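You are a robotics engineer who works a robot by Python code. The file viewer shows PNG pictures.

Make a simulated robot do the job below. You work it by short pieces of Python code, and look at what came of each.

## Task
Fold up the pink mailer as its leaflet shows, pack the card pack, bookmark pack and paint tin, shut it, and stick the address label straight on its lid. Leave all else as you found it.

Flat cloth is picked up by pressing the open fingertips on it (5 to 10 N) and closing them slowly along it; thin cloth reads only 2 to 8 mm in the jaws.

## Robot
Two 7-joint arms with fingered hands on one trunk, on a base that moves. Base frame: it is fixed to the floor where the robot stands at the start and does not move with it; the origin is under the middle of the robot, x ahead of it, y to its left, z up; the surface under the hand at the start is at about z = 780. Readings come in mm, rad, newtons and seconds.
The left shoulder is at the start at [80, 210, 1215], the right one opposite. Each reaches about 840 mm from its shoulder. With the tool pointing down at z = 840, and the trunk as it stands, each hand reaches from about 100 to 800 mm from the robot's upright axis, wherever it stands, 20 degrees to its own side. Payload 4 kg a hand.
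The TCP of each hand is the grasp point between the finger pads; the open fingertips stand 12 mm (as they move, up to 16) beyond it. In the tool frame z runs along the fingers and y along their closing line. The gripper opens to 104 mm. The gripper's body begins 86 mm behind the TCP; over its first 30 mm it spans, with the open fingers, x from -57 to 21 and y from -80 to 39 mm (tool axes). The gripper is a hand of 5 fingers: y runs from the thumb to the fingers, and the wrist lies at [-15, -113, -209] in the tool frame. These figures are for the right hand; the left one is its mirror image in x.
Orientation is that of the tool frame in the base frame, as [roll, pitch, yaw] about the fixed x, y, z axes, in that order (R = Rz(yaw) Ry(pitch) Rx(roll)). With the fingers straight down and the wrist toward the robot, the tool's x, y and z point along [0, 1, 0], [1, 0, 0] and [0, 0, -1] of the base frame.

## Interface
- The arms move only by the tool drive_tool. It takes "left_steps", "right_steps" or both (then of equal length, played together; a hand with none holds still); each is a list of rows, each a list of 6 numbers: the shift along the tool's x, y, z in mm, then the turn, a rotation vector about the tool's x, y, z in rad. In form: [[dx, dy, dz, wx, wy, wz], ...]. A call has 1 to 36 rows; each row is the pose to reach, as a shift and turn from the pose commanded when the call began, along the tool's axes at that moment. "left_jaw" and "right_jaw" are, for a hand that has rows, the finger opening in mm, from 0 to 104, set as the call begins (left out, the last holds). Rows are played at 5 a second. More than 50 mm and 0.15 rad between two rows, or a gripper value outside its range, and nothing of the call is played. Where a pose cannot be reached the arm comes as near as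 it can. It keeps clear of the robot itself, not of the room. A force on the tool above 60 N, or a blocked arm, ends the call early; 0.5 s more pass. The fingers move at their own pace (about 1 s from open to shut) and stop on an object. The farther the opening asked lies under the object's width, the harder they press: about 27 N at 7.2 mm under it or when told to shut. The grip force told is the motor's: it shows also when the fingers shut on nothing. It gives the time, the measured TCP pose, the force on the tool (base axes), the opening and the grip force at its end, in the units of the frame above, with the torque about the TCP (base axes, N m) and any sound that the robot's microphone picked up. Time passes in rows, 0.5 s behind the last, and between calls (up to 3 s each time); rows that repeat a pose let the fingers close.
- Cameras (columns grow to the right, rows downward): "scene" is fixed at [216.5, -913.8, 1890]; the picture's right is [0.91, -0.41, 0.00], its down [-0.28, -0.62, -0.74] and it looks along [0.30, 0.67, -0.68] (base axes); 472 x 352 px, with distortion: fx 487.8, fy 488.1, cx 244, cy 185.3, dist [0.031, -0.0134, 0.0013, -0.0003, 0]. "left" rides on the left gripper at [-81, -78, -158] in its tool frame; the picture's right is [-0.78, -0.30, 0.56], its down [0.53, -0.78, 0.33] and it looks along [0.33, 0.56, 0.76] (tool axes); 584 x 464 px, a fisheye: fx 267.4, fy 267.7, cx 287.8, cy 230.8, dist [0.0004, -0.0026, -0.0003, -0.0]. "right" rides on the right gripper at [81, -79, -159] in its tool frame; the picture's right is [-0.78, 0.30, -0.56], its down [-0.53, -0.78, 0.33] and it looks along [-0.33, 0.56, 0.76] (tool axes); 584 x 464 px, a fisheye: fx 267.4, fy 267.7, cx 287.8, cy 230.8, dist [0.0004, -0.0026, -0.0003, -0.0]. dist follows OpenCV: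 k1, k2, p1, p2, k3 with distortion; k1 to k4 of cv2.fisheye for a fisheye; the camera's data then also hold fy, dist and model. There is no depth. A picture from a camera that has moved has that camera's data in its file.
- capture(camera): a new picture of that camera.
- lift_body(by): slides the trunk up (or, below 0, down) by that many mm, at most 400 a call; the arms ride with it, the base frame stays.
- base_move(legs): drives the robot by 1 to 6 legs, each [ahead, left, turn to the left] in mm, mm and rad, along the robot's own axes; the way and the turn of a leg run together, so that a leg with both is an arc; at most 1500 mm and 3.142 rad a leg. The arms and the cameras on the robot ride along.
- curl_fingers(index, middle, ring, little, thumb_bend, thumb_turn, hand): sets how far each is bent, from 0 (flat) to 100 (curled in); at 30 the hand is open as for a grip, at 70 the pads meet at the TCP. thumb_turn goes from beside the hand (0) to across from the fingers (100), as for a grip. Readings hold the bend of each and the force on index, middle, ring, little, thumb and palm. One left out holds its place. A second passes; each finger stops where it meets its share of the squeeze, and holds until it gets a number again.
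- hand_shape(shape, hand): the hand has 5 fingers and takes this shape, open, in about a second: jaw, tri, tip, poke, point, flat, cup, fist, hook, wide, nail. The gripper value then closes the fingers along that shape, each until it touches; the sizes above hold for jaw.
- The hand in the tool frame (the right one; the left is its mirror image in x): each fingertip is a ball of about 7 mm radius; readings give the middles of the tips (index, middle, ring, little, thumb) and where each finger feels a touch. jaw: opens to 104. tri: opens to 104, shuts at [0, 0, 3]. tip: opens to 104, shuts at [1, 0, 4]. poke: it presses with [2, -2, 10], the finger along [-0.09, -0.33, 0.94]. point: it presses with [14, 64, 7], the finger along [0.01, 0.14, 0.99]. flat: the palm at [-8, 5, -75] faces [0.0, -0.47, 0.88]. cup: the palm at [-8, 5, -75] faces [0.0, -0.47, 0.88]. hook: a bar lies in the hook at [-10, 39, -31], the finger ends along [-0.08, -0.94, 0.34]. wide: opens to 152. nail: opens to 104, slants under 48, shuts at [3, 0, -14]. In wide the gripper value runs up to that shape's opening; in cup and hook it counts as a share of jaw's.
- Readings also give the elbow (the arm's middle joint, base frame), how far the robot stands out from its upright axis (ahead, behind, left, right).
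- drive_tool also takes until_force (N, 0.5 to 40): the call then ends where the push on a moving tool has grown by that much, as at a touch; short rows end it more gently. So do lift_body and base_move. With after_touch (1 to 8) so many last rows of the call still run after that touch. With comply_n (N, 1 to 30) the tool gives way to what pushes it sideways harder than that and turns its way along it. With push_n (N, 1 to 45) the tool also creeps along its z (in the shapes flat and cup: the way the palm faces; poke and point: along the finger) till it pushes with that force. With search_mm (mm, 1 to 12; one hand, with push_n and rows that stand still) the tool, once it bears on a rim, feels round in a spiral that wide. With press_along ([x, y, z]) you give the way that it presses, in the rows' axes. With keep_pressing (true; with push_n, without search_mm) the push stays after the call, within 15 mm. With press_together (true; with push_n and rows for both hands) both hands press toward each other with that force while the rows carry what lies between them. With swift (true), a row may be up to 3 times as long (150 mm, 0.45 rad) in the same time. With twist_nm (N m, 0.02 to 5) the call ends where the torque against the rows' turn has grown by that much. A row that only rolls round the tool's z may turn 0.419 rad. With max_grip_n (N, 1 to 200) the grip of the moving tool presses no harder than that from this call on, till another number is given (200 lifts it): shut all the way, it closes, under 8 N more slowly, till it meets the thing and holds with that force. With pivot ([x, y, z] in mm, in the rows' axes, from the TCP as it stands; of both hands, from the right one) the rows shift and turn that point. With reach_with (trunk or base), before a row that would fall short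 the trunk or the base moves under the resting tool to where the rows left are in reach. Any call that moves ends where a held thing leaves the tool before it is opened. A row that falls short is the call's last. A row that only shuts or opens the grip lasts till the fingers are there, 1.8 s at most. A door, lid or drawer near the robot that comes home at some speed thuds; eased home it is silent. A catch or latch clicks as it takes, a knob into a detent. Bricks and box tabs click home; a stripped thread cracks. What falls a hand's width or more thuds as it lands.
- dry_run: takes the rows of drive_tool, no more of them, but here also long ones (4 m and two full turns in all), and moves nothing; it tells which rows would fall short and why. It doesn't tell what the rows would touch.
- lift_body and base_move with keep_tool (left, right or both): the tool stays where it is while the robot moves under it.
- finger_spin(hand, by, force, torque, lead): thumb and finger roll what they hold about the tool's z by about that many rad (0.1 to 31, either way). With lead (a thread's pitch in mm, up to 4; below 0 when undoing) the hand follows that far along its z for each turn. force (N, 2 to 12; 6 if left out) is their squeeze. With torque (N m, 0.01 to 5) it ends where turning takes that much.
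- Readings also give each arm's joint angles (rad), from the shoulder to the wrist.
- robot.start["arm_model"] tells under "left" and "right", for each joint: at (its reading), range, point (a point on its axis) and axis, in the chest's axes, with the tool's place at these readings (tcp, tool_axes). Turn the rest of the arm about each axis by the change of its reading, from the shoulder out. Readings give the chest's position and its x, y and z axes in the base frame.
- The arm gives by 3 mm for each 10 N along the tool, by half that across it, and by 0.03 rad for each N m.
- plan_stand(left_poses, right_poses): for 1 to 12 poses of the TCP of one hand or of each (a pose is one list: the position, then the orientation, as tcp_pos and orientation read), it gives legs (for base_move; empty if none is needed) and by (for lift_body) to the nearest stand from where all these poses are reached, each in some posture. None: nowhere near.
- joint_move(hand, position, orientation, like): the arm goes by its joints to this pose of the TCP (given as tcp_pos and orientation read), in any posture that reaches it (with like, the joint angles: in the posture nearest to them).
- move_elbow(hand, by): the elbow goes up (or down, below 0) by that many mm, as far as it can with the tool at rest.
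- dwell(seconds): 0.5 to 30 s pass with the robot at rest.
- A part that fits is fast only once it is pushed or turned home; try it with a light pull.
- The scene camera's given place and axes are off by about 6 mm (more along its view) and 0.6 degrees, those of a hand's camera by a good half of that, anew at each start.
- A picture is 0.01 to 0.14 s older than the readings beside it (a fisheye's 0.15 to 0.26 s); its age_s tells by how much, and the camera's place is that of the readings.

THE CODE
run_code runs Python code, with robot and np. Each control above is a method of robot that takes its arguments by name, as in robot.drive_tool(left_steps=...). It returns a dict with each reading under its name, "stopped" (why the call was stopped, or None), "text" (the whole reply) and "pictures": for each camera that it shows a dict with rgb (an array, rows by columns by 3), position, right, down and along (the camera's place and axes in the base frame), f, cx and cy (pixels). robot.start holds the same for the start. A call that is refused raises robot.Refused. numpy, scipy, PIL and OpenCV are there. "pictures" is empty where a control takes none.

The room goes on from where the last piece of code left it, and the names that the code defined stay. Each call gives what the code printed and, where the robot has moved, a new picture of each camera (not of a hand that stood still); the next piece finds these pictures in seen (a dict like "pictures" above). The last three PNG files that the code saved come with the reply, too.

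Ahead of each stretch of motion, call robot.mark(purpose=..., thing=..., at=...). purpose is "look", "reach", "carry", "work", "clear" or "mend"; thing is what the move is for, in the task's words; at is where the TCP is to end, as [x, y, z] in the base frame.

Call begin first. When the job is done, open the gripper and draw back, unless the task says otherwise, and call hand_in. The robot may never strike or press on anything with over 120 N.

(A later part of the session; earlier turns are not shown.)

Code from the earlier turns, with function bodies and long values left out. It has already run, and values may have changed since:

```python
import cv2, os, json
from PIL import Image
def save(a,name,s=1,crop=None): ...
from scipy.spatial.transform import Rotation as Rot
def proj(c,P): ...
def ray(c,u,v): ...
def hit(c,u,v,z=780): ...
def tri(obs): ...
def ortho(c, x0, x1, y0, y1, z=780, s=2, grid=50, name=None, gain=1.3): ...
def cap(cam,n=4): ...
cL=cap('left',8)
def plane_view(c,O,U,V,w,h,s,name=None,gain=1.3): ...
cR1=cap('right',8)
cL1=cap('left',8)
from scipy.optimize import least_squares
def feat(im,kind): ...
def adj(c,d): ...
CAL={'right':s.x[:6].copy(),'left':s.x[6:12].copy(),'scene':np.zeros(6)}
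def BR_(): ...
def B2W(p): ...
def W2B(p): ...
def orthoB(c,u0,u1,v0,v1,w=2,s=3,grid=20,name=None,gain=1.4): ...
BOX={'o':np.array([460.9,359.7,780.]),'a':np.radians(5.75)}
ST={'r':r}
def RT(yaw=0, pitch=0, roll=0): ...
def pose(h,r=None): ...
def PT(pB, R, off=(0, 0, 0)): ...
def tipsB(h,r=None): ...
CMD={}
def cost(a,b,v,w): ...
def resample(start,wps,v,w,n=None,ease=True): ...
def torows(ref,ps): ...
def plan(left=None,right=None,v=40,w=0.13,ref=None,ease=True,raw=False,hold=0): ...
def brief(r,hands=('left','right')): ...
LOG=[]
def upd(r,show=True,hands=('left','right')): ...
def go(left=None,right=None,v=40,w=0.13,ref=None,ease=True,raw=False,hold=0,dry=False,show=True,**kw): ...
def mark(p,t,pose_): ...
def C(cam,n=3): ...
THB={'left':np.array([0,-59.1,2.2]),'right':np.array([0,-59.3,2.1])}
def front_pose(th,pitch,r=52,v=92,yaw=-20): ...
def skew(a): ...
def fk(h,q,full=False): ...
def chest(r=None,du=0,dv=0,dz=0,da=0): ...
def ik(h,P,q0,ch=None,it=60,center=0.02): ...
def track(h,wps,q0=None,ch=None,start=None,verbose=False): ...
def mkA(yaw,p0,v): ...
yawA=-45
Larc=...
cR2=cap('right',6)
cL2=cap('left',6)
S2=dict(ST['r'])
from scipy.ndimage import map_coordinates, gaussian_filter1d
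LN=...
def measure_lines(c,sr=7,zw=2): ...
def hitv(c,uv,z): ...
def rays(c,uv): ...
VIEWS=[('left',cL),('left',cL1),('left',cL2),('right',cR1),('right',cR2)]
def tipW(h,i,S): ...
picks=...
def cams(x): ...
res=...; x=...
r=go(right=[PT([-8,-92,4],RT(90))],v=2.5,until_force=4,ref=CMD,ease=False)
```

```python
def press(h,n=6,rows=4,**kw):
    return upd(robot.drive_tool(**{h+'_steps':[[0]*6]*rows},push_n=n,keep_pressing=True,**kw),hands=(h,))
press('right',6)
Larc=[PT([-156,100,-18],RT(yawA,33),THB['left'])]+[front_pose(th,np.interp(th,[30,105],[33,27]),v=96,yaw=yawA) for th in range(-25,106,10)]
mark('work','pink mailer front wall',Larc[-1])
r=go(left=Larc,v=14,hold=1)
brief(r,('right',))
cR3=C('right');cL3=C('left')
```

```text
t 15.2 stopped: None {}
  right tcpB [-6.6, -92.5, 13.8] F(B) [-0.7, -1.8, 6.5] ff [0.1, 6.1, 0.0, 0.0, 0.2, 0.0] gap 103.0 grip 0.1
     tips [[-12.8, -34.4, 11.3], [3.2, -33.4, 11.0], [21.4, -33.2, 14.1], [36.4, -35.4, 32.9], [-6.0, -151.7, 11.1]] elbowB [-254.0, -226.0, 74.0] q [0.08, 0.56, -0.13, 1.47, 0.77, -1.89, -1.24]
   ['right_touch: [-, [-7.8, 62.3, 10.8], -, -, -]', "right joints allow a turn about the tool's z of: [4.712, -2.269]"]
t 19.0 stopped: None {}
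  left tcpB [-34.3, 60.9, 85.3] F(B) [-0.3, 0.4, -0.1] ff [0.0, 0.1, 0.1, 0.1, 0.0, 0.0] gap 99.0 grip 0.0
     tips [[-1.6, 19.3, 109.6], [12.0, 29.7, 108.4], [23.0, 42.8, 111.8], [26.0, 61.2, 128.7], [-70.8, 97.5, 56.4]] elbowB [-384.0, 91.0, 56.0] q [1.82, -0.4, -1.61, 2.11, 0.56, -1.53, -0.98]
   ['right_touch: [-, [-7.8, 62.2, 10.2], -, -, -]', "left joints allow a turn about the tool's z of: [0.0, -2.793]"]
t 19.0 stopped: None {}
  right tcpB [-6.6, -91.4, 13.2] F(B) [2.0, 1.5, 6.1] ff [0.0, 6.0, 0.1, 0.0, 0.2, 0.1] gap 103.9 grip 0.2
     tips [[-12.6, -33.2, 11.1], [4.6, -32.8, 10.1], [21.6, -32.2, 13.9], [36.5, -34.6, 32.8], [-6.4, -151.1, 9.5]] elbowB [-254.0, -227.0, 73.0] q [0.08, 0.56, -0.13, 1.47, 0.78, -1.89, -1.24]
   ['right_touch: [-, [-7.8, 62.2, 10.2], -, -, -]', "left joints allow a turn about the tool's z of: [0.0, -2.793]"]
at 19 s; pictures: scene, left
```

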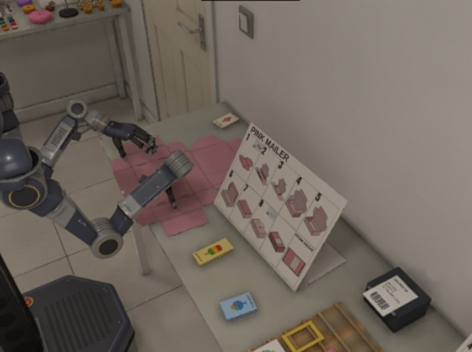

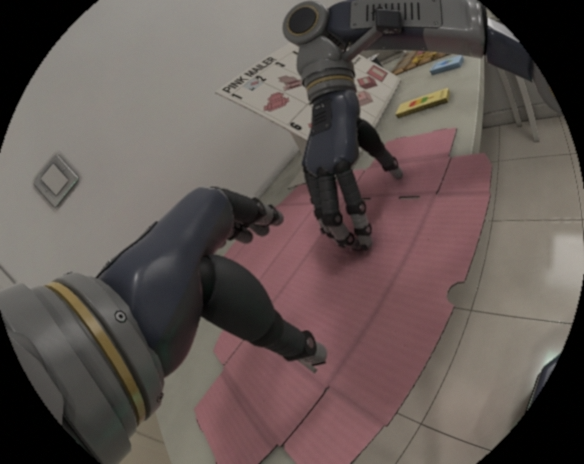

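```python
orthoB(cR3,-200,160,-280,280,name='a.png');orthoB(cL3,-200,200,-280,280,name='b.png')
save(cR3['rgb'],'c.png',3)
print(LOG[-1]['text'])
for P in resample(pose('left',LOG[-2]),Larc,14,0.13): print(np.round(W2B(P[0]+P[1]@THB['left'])))
```

```text
clock: 19.0
left_tcp_pos: [418.3, 414.1, 865.3]
left_orientation: [2.669, -0.005, 0.882]
left_contact_force: [-0.3, 0.4, -0.1]
left_torque: [0.01, 0.0, 0.03]
left_finger_gap: 99.0
left_grasp_force: 0.0
left_shape: jaw
left_bend: [30.0, 30.0, 30.0, 30.0, 34.0, 97.0]
left_finger forces: [0.0, 0.1, 0.1, 0.1, 0.0, 0.0]
left_fingertips: [[-5.9, 57.9, 2.3], [11.1, 59.3, 4.4], [28.1, 59.4, 0.8], [43.3, 57.3, -19.2], [-0.3, -59.1, 2.2]]
left_joint angles: [1.824, -0.4, -1.606, 2.112, 0.557, -1.529, -0.981]
left_elbow: [67.0, 408.6, 836.3]
right_tcp_pos: [461.3, 265.4, 793.2]
right_orientation: [3.124, 0.007, -3.038]
right_contact_force: [1.8, 1.7, 6.1]
right_still pressing with: 6
right_torque: [0.38, -0.04, -0.09]
right_finger_gap: 103.9
right_grasp_force: 0.2
right_shape: jaw
right_bend: [30.0, 30.0, 30.0, 30.0, 30.0, 97.0]
right_finger forces: [0.0, 6.0, 0.1, 0.0, 0.2, 0.1]
right_fingertips: [[5.9, 58.1, 3.1], [-11.3, 58.5, 4.2], [-28.3, 59.1, 0.5], [-43.4, 57.0, -18.3], [0.0, -59.8, 2.6]]
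right_touch: [-, [-7.8, 62.2, 10.2], -, -, -]
right_joint angles: [0.08, 0.562, -0.126, 1.473, 0.775, -1.887, -1.241]
right_elbow: [228.8, 105.9, 853.1]
left joints allow a turn about the tool's z of: [0.0, -2.793]
trunk travel left (down, up): [-491.0, 349.0]
robot x, y, heading: [-12.5, 302.9, 0.11]
stands out: [532.0, 270.0, 291.0, 280.0]
chest position: [-12.7, 306.6, 1116.3]
chest axes: [[0.9947, 0.1029, -0.0017], [-0.1029, 0.9947, 0.0], [0.0017, 0.0002, 1.0]]
[-164.  109.   14.]
[-161.  105.    2.]
[-158.  102.  -11.]
[-151.   99.  -19.]
[-138.   98.  -23.]
[-125.   97.  -26.]
[-121.   96.  -23.]
[-126.   96.  -11.]
[-127.   96.    2.]
[-125.   96.   16.]
[-120.   96.   28.]
[-112.   96.   39.]
[-101.   96.   47.]
[-89.  96.  53.]
[-76.  96.  55.]
[-70.  96.  55.]
at 19 s; pictures: a.png, b.png, c.png
```

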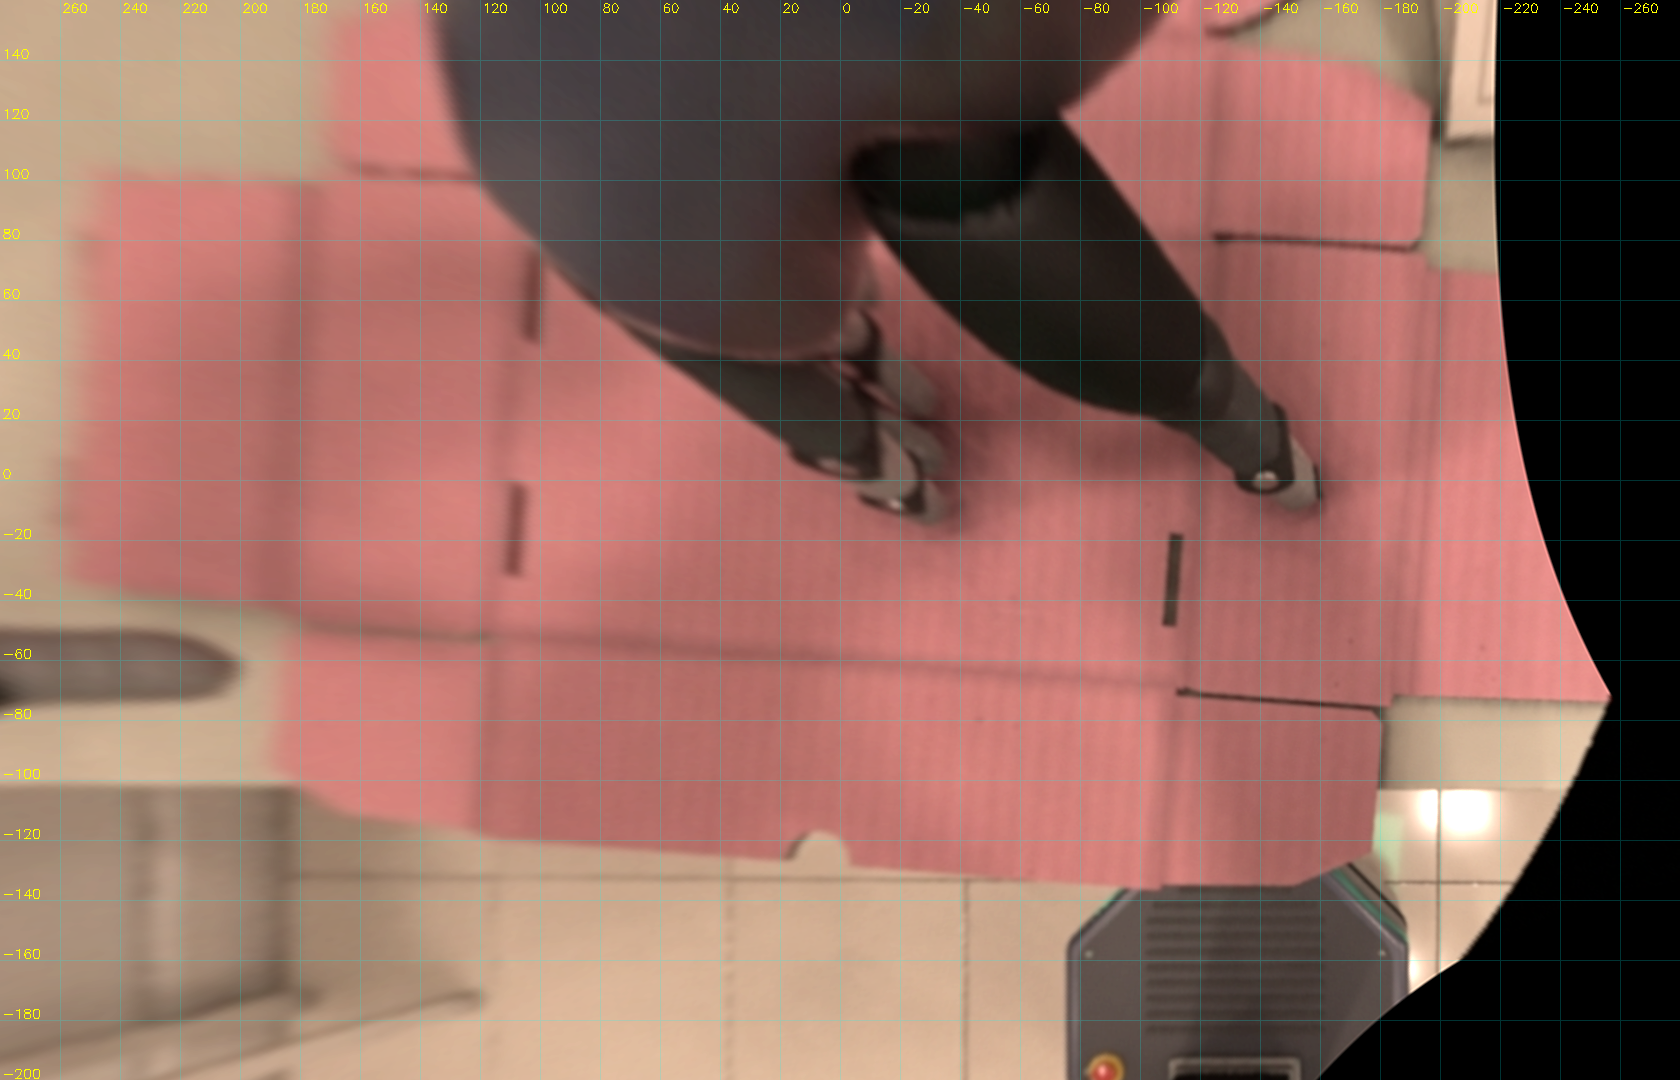

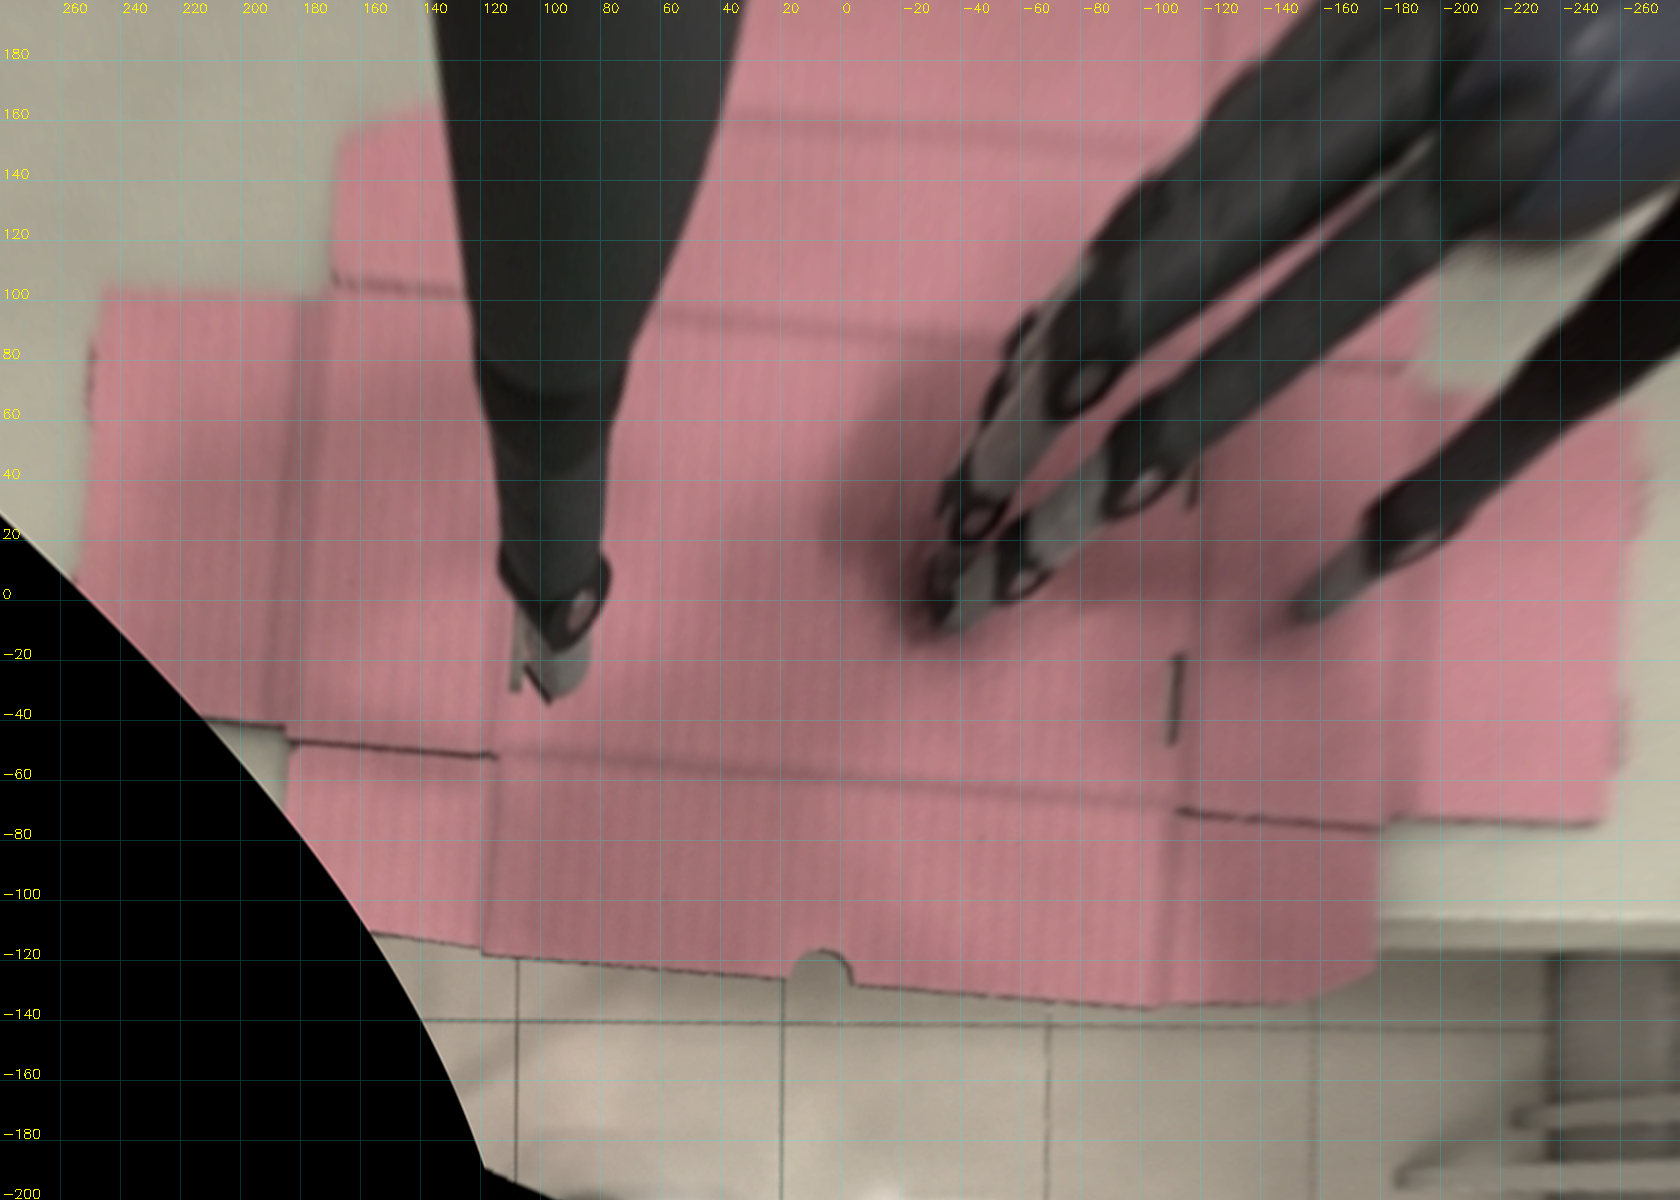

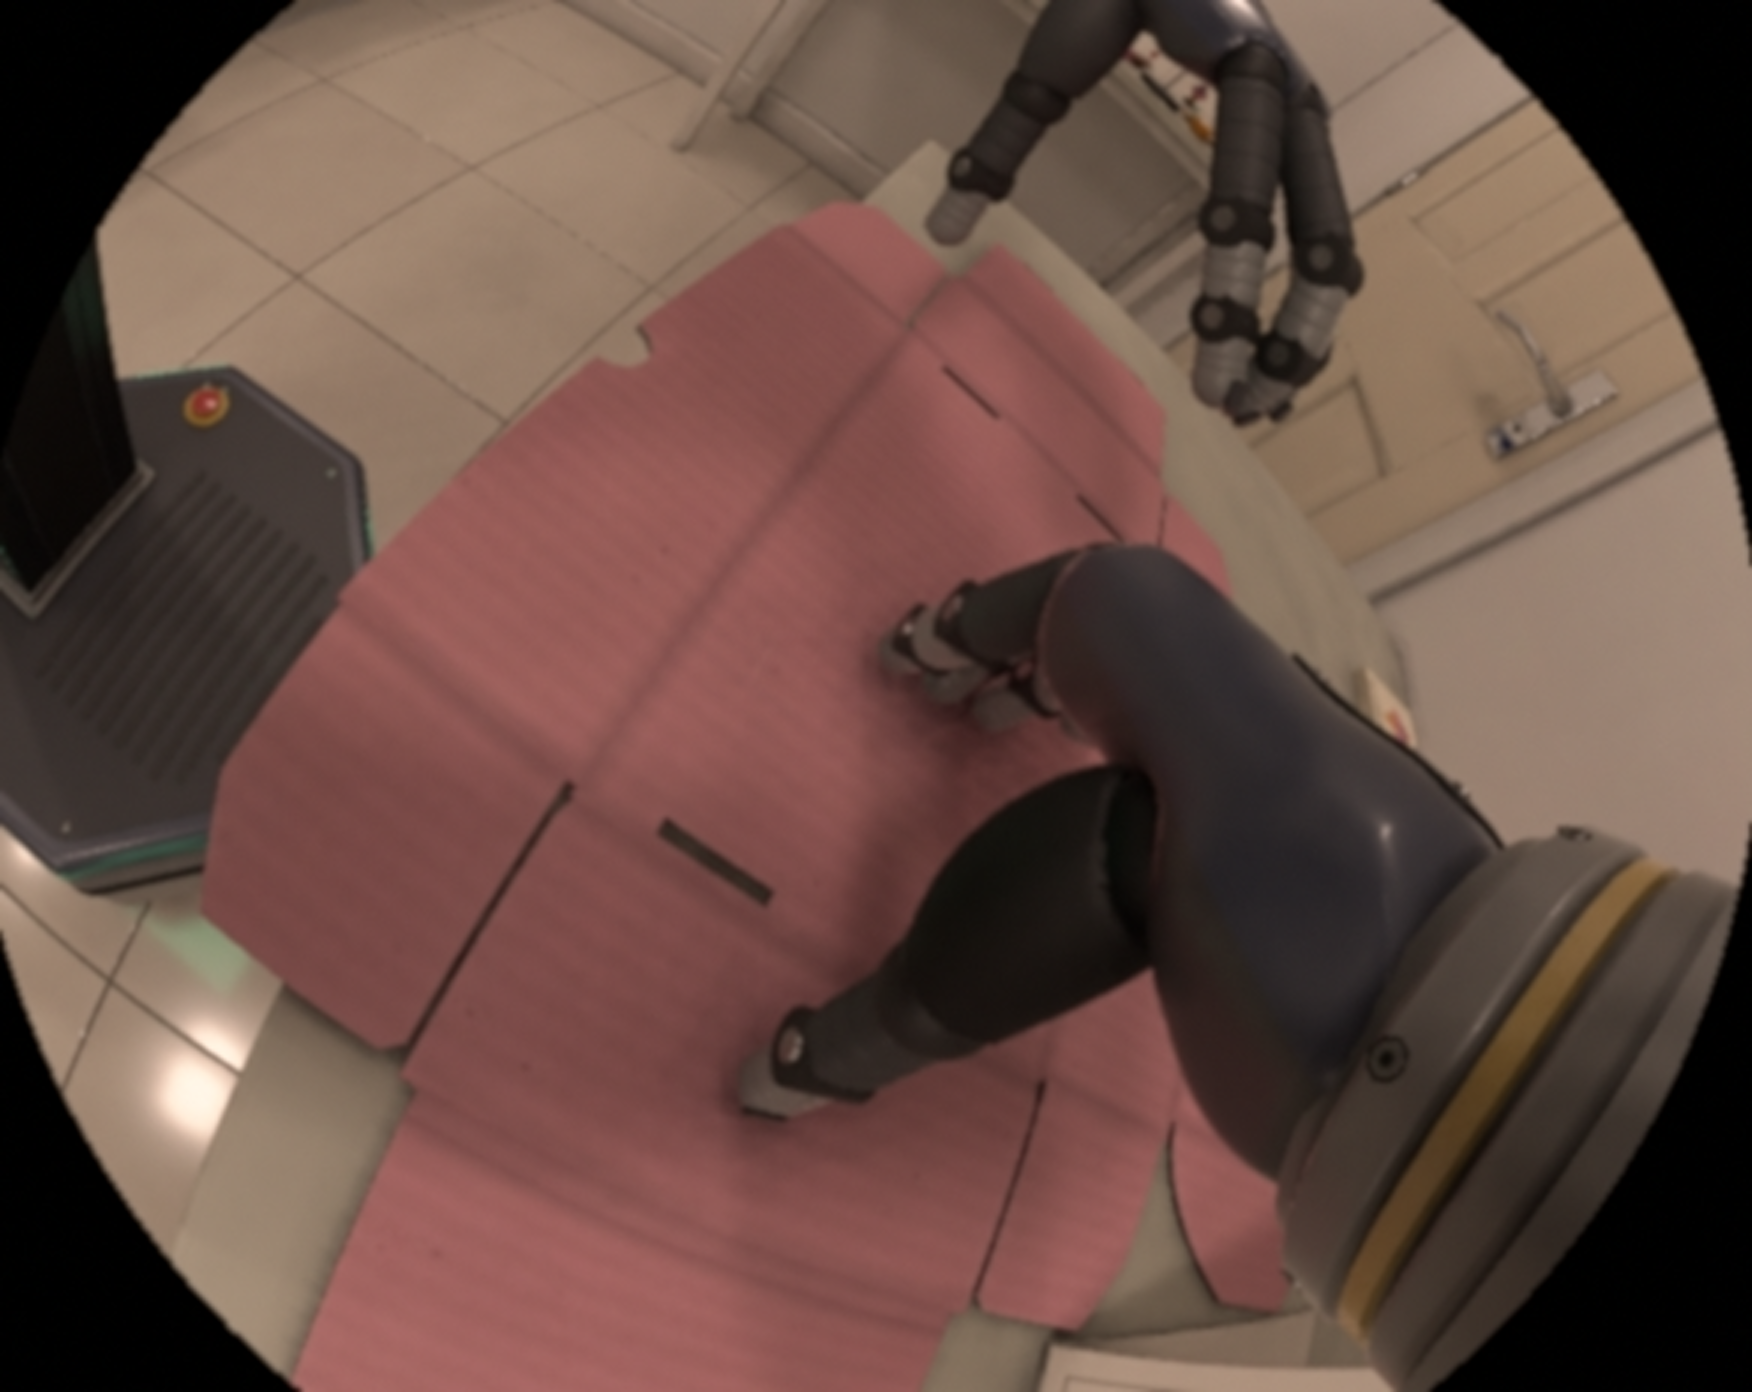

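```python
S3=dict(ST['r'])
def toTool(h,X,S=None):
    p,R=pose(h,S);return (np.asarray(X)-p)@R
def rayplane(c,h,u,v,x0,S=None):
    p,R=pose(h,S);o=R.T@(c['position']-p);d=R.T@ray(c,u,v);return np.round(o+d*(x0-o[0])/d[0],1)
for n,(u,v),x0 in[('tip',(946,222),0),('IP',(980,175),0),('MCP',(1035,95),0),('CMC',(1110,0),0),('itip',(1215,383),-6),('DIP',(1225,318),-8),('PIP',(1235,222),-10),('iMCP',(1250,70),-13),('mDIP',(1290,357),11),('mPIP',(1333,262),10)]:
    print(n,rayplane(cR3,'left',u/3-.33,v/3-.33,x0))
save(cL3['rgb'],'a.png',6,(270,0,480,270));save(cL3['rgb'],'b.png',4,(0,160,360,464))
def toolview(c,h,x0,name,S=None,s=4):
    p,R=pose(h,S);im=plane_view(c,p+R@[x0,-160,-240],R[:,1],R[:,2],300,290,s,gain=1.8)
    for y in range(-160,140,20): cv2.line(im,((y+160)*s,0),((y+160)*s,im.shape[0]),(0,160,160),1);cv2.putText(im,str(y),((y+160)*s+2,12),0,.45,(255,255,0),1)
    for z in range(-240,50,20): cv2.line(im,(0,(z+240)*s),(im.shape[1],(z+240)*s),(0,160,160),1);cv2.putText(im,str(z),(2,(z+240)*s-2),0,.45,(255,255,0),1)
    Image.fromarray(im).save(name)
toolview(cR3,'left',-3,'c.png')
```

```text
tip [  0.  -60.3   2.3]
IP [  0.  -54.1 -18.1]
MCP [  0.  -46.  -51.6]
CMC [  0.  -33.8 -92.3]
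itip [-6.  59.4  4.6]
DIP [ -8.   54.1 -11.8]
PIP [-10.   45.1 -35.9]
iMCP [-13.   31.3 -77.2]
mDIP [ 11.   67.1 -11.7]
mPIP [ 10.   65.3 -41. ]
at 19 s; pictures: a.png, b.png, c.png
```

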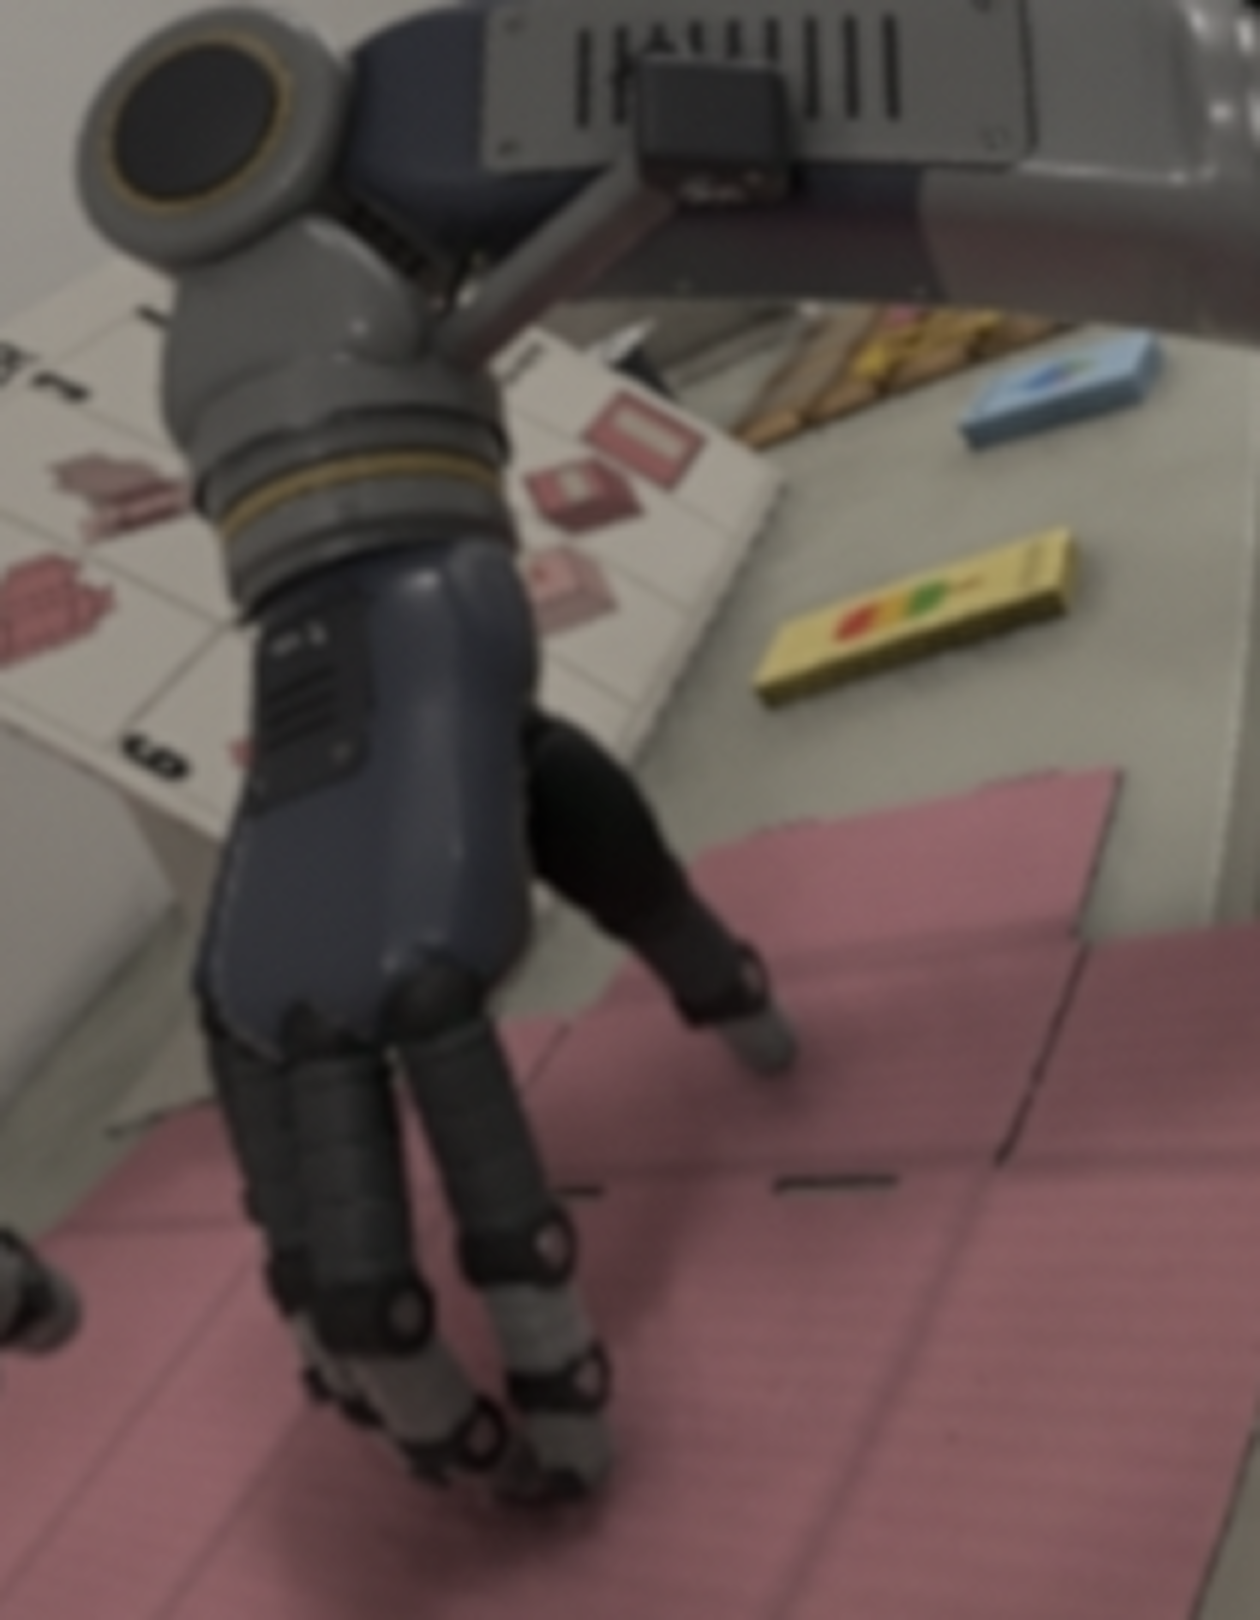

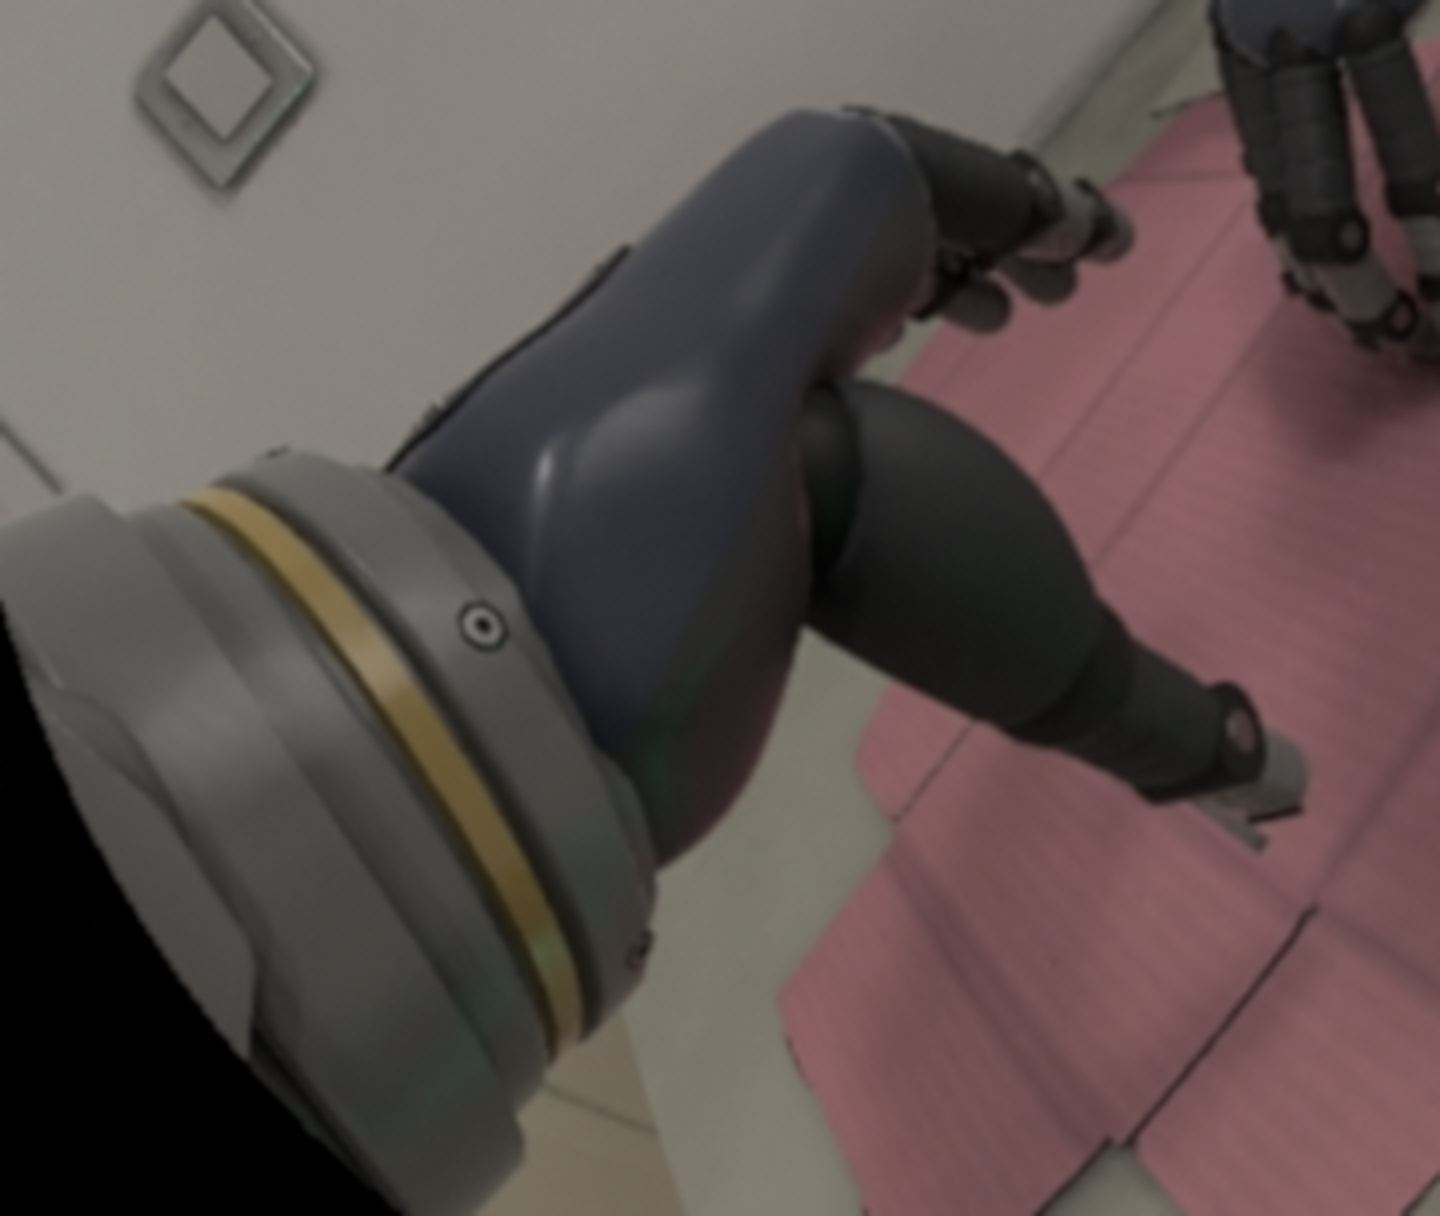

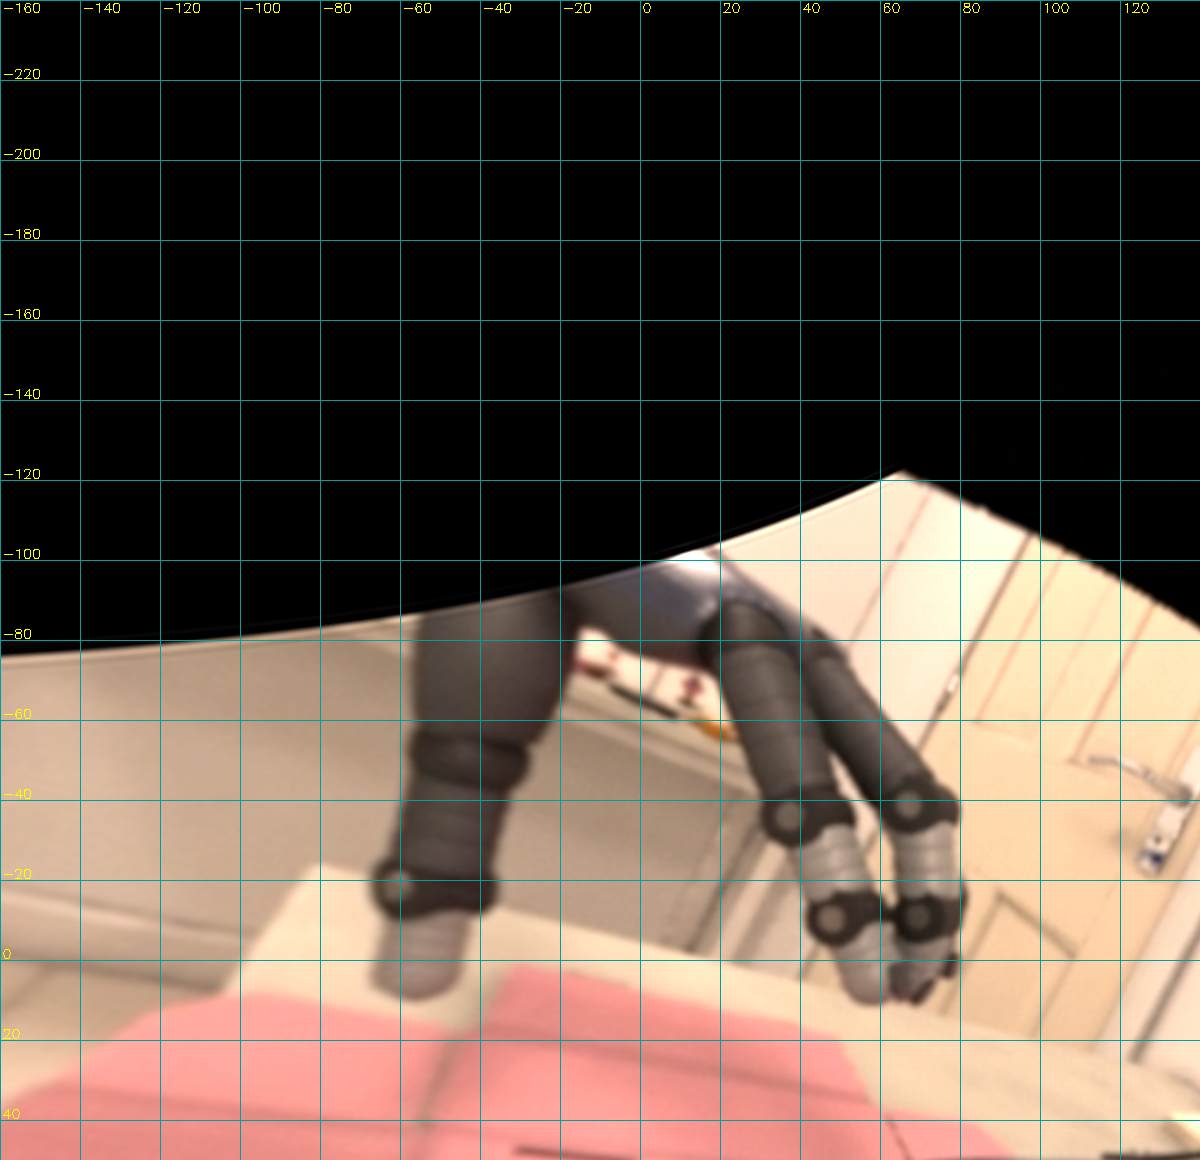

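```python
BOX['o'][2]=780.5;ZT=2.2
TAB={'o':BOX['o'].copy(),'a':BOX['a']}
def mir(P): return [(u,-v) for u,v in P]
ear=lambda s:[(s*77,112.5),(s*77,179),(s*80,182.5),(s*124,182.5),(s*136.5,160),(s*139,112.5)]
lflap=[(143.5,104.5),(146,118),(158,135),(178,151),(205,162),(235,164.5),(263,164),(282,104.5)]
PAN={'base':(None,None,[(-74.4,-116),(-74.4,116),(74.4,116),(74.4,-116)]),
 'F':('base',((-74.4,0),(-1,0)),[(-74.4,-112.5),(-74.4,112.5),(-141.4,112.5),(-141.4,10),(-132,4),(-132,-4),(-141.4,-10),(-141.4,-112.5)]),
 'B':('base',((74.4,0),(1,0)),[(74.4,-112.5),(74.4,112.5),(142.7,112.5),(142.7,-112.5)]),
 'L':('B',((142.7,0),(1,0)),[(142.7,-104.5),(142.7,104.5),(287.7,104.5),(287.7,-104.5)]),
 'T':('L',((287.7,0),(1,0)),[(287.7,-101.5),(287.7,101.5),(335,99),(345,93),(350,80),(350,-80),(345,-93),(335,-99)])}
for n,sg in(('L',1),('R',-1)):
    f=(lambda P:P) if sg>0 else mir
    PAN['eF'+n]=('F',((0,112.5*sg),(0,sg)),f(ear(-1)));PAN['eB'+n]=('B',((0,112.5*sg),(0,sg)),f(ear(1)))
    PAN['f'+n]=('L',((0,104.5*sg),(0,sg)),f(lflap))
    PAN['s'+n]=('base',((0,116*sg),(0,sg)),f([(-74.6,116),(74.6,116),(74.6,183.5),(-74.6,183.5)]))
    PAN['r'+n]=('s'+n,((0,183.5*sg),(0,sg)),f([(-71.3,183.5),(71.3,183.5),(71.3,191.5),(-71.3,191.5)]))
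    PAN['i'+n]=('r'+n,((0,191.5*sg),(0,sg)),f([(-71.3,191.5),(71.3,191.5),(68,257),(52,257),(51,260),(27,260),(26,257),(-26,257),(-27,260),(-51,260),(-52,257),(-68,257)]))
ANG={k:0. for k in PAN if k!='base'}
def ptf(k,A=None):
    A={**ANG,**(A or {})}
    if k=='base': return np.eye(3),np.zeros(3)
    par,(p,d),_=PAN[k];Rp,tp=ptf(par,A);p=np.array([p[0],p[1],ZT]);ax=np.cross([d[0],d[1],0],[0,0,1])
    R=Rot.from_rotvec(ax*np.radians(A[k])).as_matrix();return Rp@R,Rp@(p-R@p)+tp
def ppt(k,uv,A=None,off=0):
    R,t=ptf(k,A);uv=np.array(uv,float);return np.concatenate([uv,np.full(uv.shape[:-1]+(1,),ZT+off)],-1)@R.T+t
def overlay(c,name,A=None,s=3,crop=None,only=None,gain=1.3,pts=None):
    x0,y0,x1,y1=crop or (0,0,c['rgb'].shape[1],c['rgb'].shape[0])
    im=cv2.resize(c['rgb'][y0:y1,x0:x1],None,fx=s,fy=s,interpolation=cv2.INTER_CUBIC);im=np.clip(im*float(gain),0,255).astype(np.uint8)
    for k in (PAN if only is None else only):
        P=ppt(k,PAN[k][2],A);P=np.vstack([P,P[:1]]);Q=np.concatenate([np.linspace(P[i],P[i+1],8) for i in range(len(P)-1)])
        uv=(proj(c,B2W(Q))-[x0,y0]+.5)*s-.5
        cv2.polylines(im,[np.round(uv*4).astype(np.int32)],False,(0,255,255) if k[0] in 'bFBLT' else (255,255,0),1,cv2.LINE_AA,2)
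    for X in (pts if pts is not None else []):
        uv=(proj(c,B2W(X))-[x0,y0]+.5)*s-.5;cv2.circle(im,tuple(np.round(uv).astype(int).tolist()),4,(0,255,0),1)
    Image.fromarray(im).save(name)
def fit_flat(cs,lines=None,iters=(8,4,3)):
    for sr in iters:
        OB=[[o for o in measure_lines(c,sr=sr) if lines is None or o[0] in lines] for c in cs]
        XS=[]
        for c,ob in zip(cs,OB):
            if not ob: XS.append(np.zeros((0,3)));continue
            d=rays(c,np.array([q[1] for q in ob]));XS.append(c['position']+d*((782.6-c['position'][2])/d[:,2])[:,None])
        def res(x):
            Rb=Rot.from_euler('z',BOX['a']+x[2]).as_matrix();e=[]
            for X,ob in zip(XS,OB):
                for (li,_,rs),p in zip(ob,((X-BOX['o']-[x[0],x[1],0])@Rb)[:,:2]):
                    a=np.array(LN[li][1]);b=np.array(LN[li][2]);dd=(b-a)/np.linalg.norm(b-a);e.append((p-a)@[-dd[1],dd[0]]/np.hypot(0.6,0.5/rs))
            return np.r_[e,x[0]/30,x[1]/30,x[2]/.2]
        s=least_squares(res,np.zeros(3),loss='cauchy',x_scale=[1,1,.005]);BOX['o']=BOX['o']+[s.x[0],s.x[1],0];BOX['a']+=s.x[2]
    print('box',np.round(BOX['o'],1),round(np.degrees(BOX['a']),2),'n',[len(o) for o in OB],'med',np.round(np.median(np.abs(s.fun)),2))
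BOX['o']=B2W([14.5,-3.5,0]);BOX['a']-=np.radians(4.5)
fit_flat([cR3,cL3])
overlay(cL3,'a.png');overlay(cR3,'b.png')
old=dict(BOX);BOX.update(TAB);orthoB(adj(cL1,CAL['left']),-160,450,100,400,w=0,name='c.png');BOX.update(old)
```

```text
box [472.8 353.3 780.5] 1.29 n [44, 39] med 0.41
at 19 s; pictures: a.png, b.png, c.png
```

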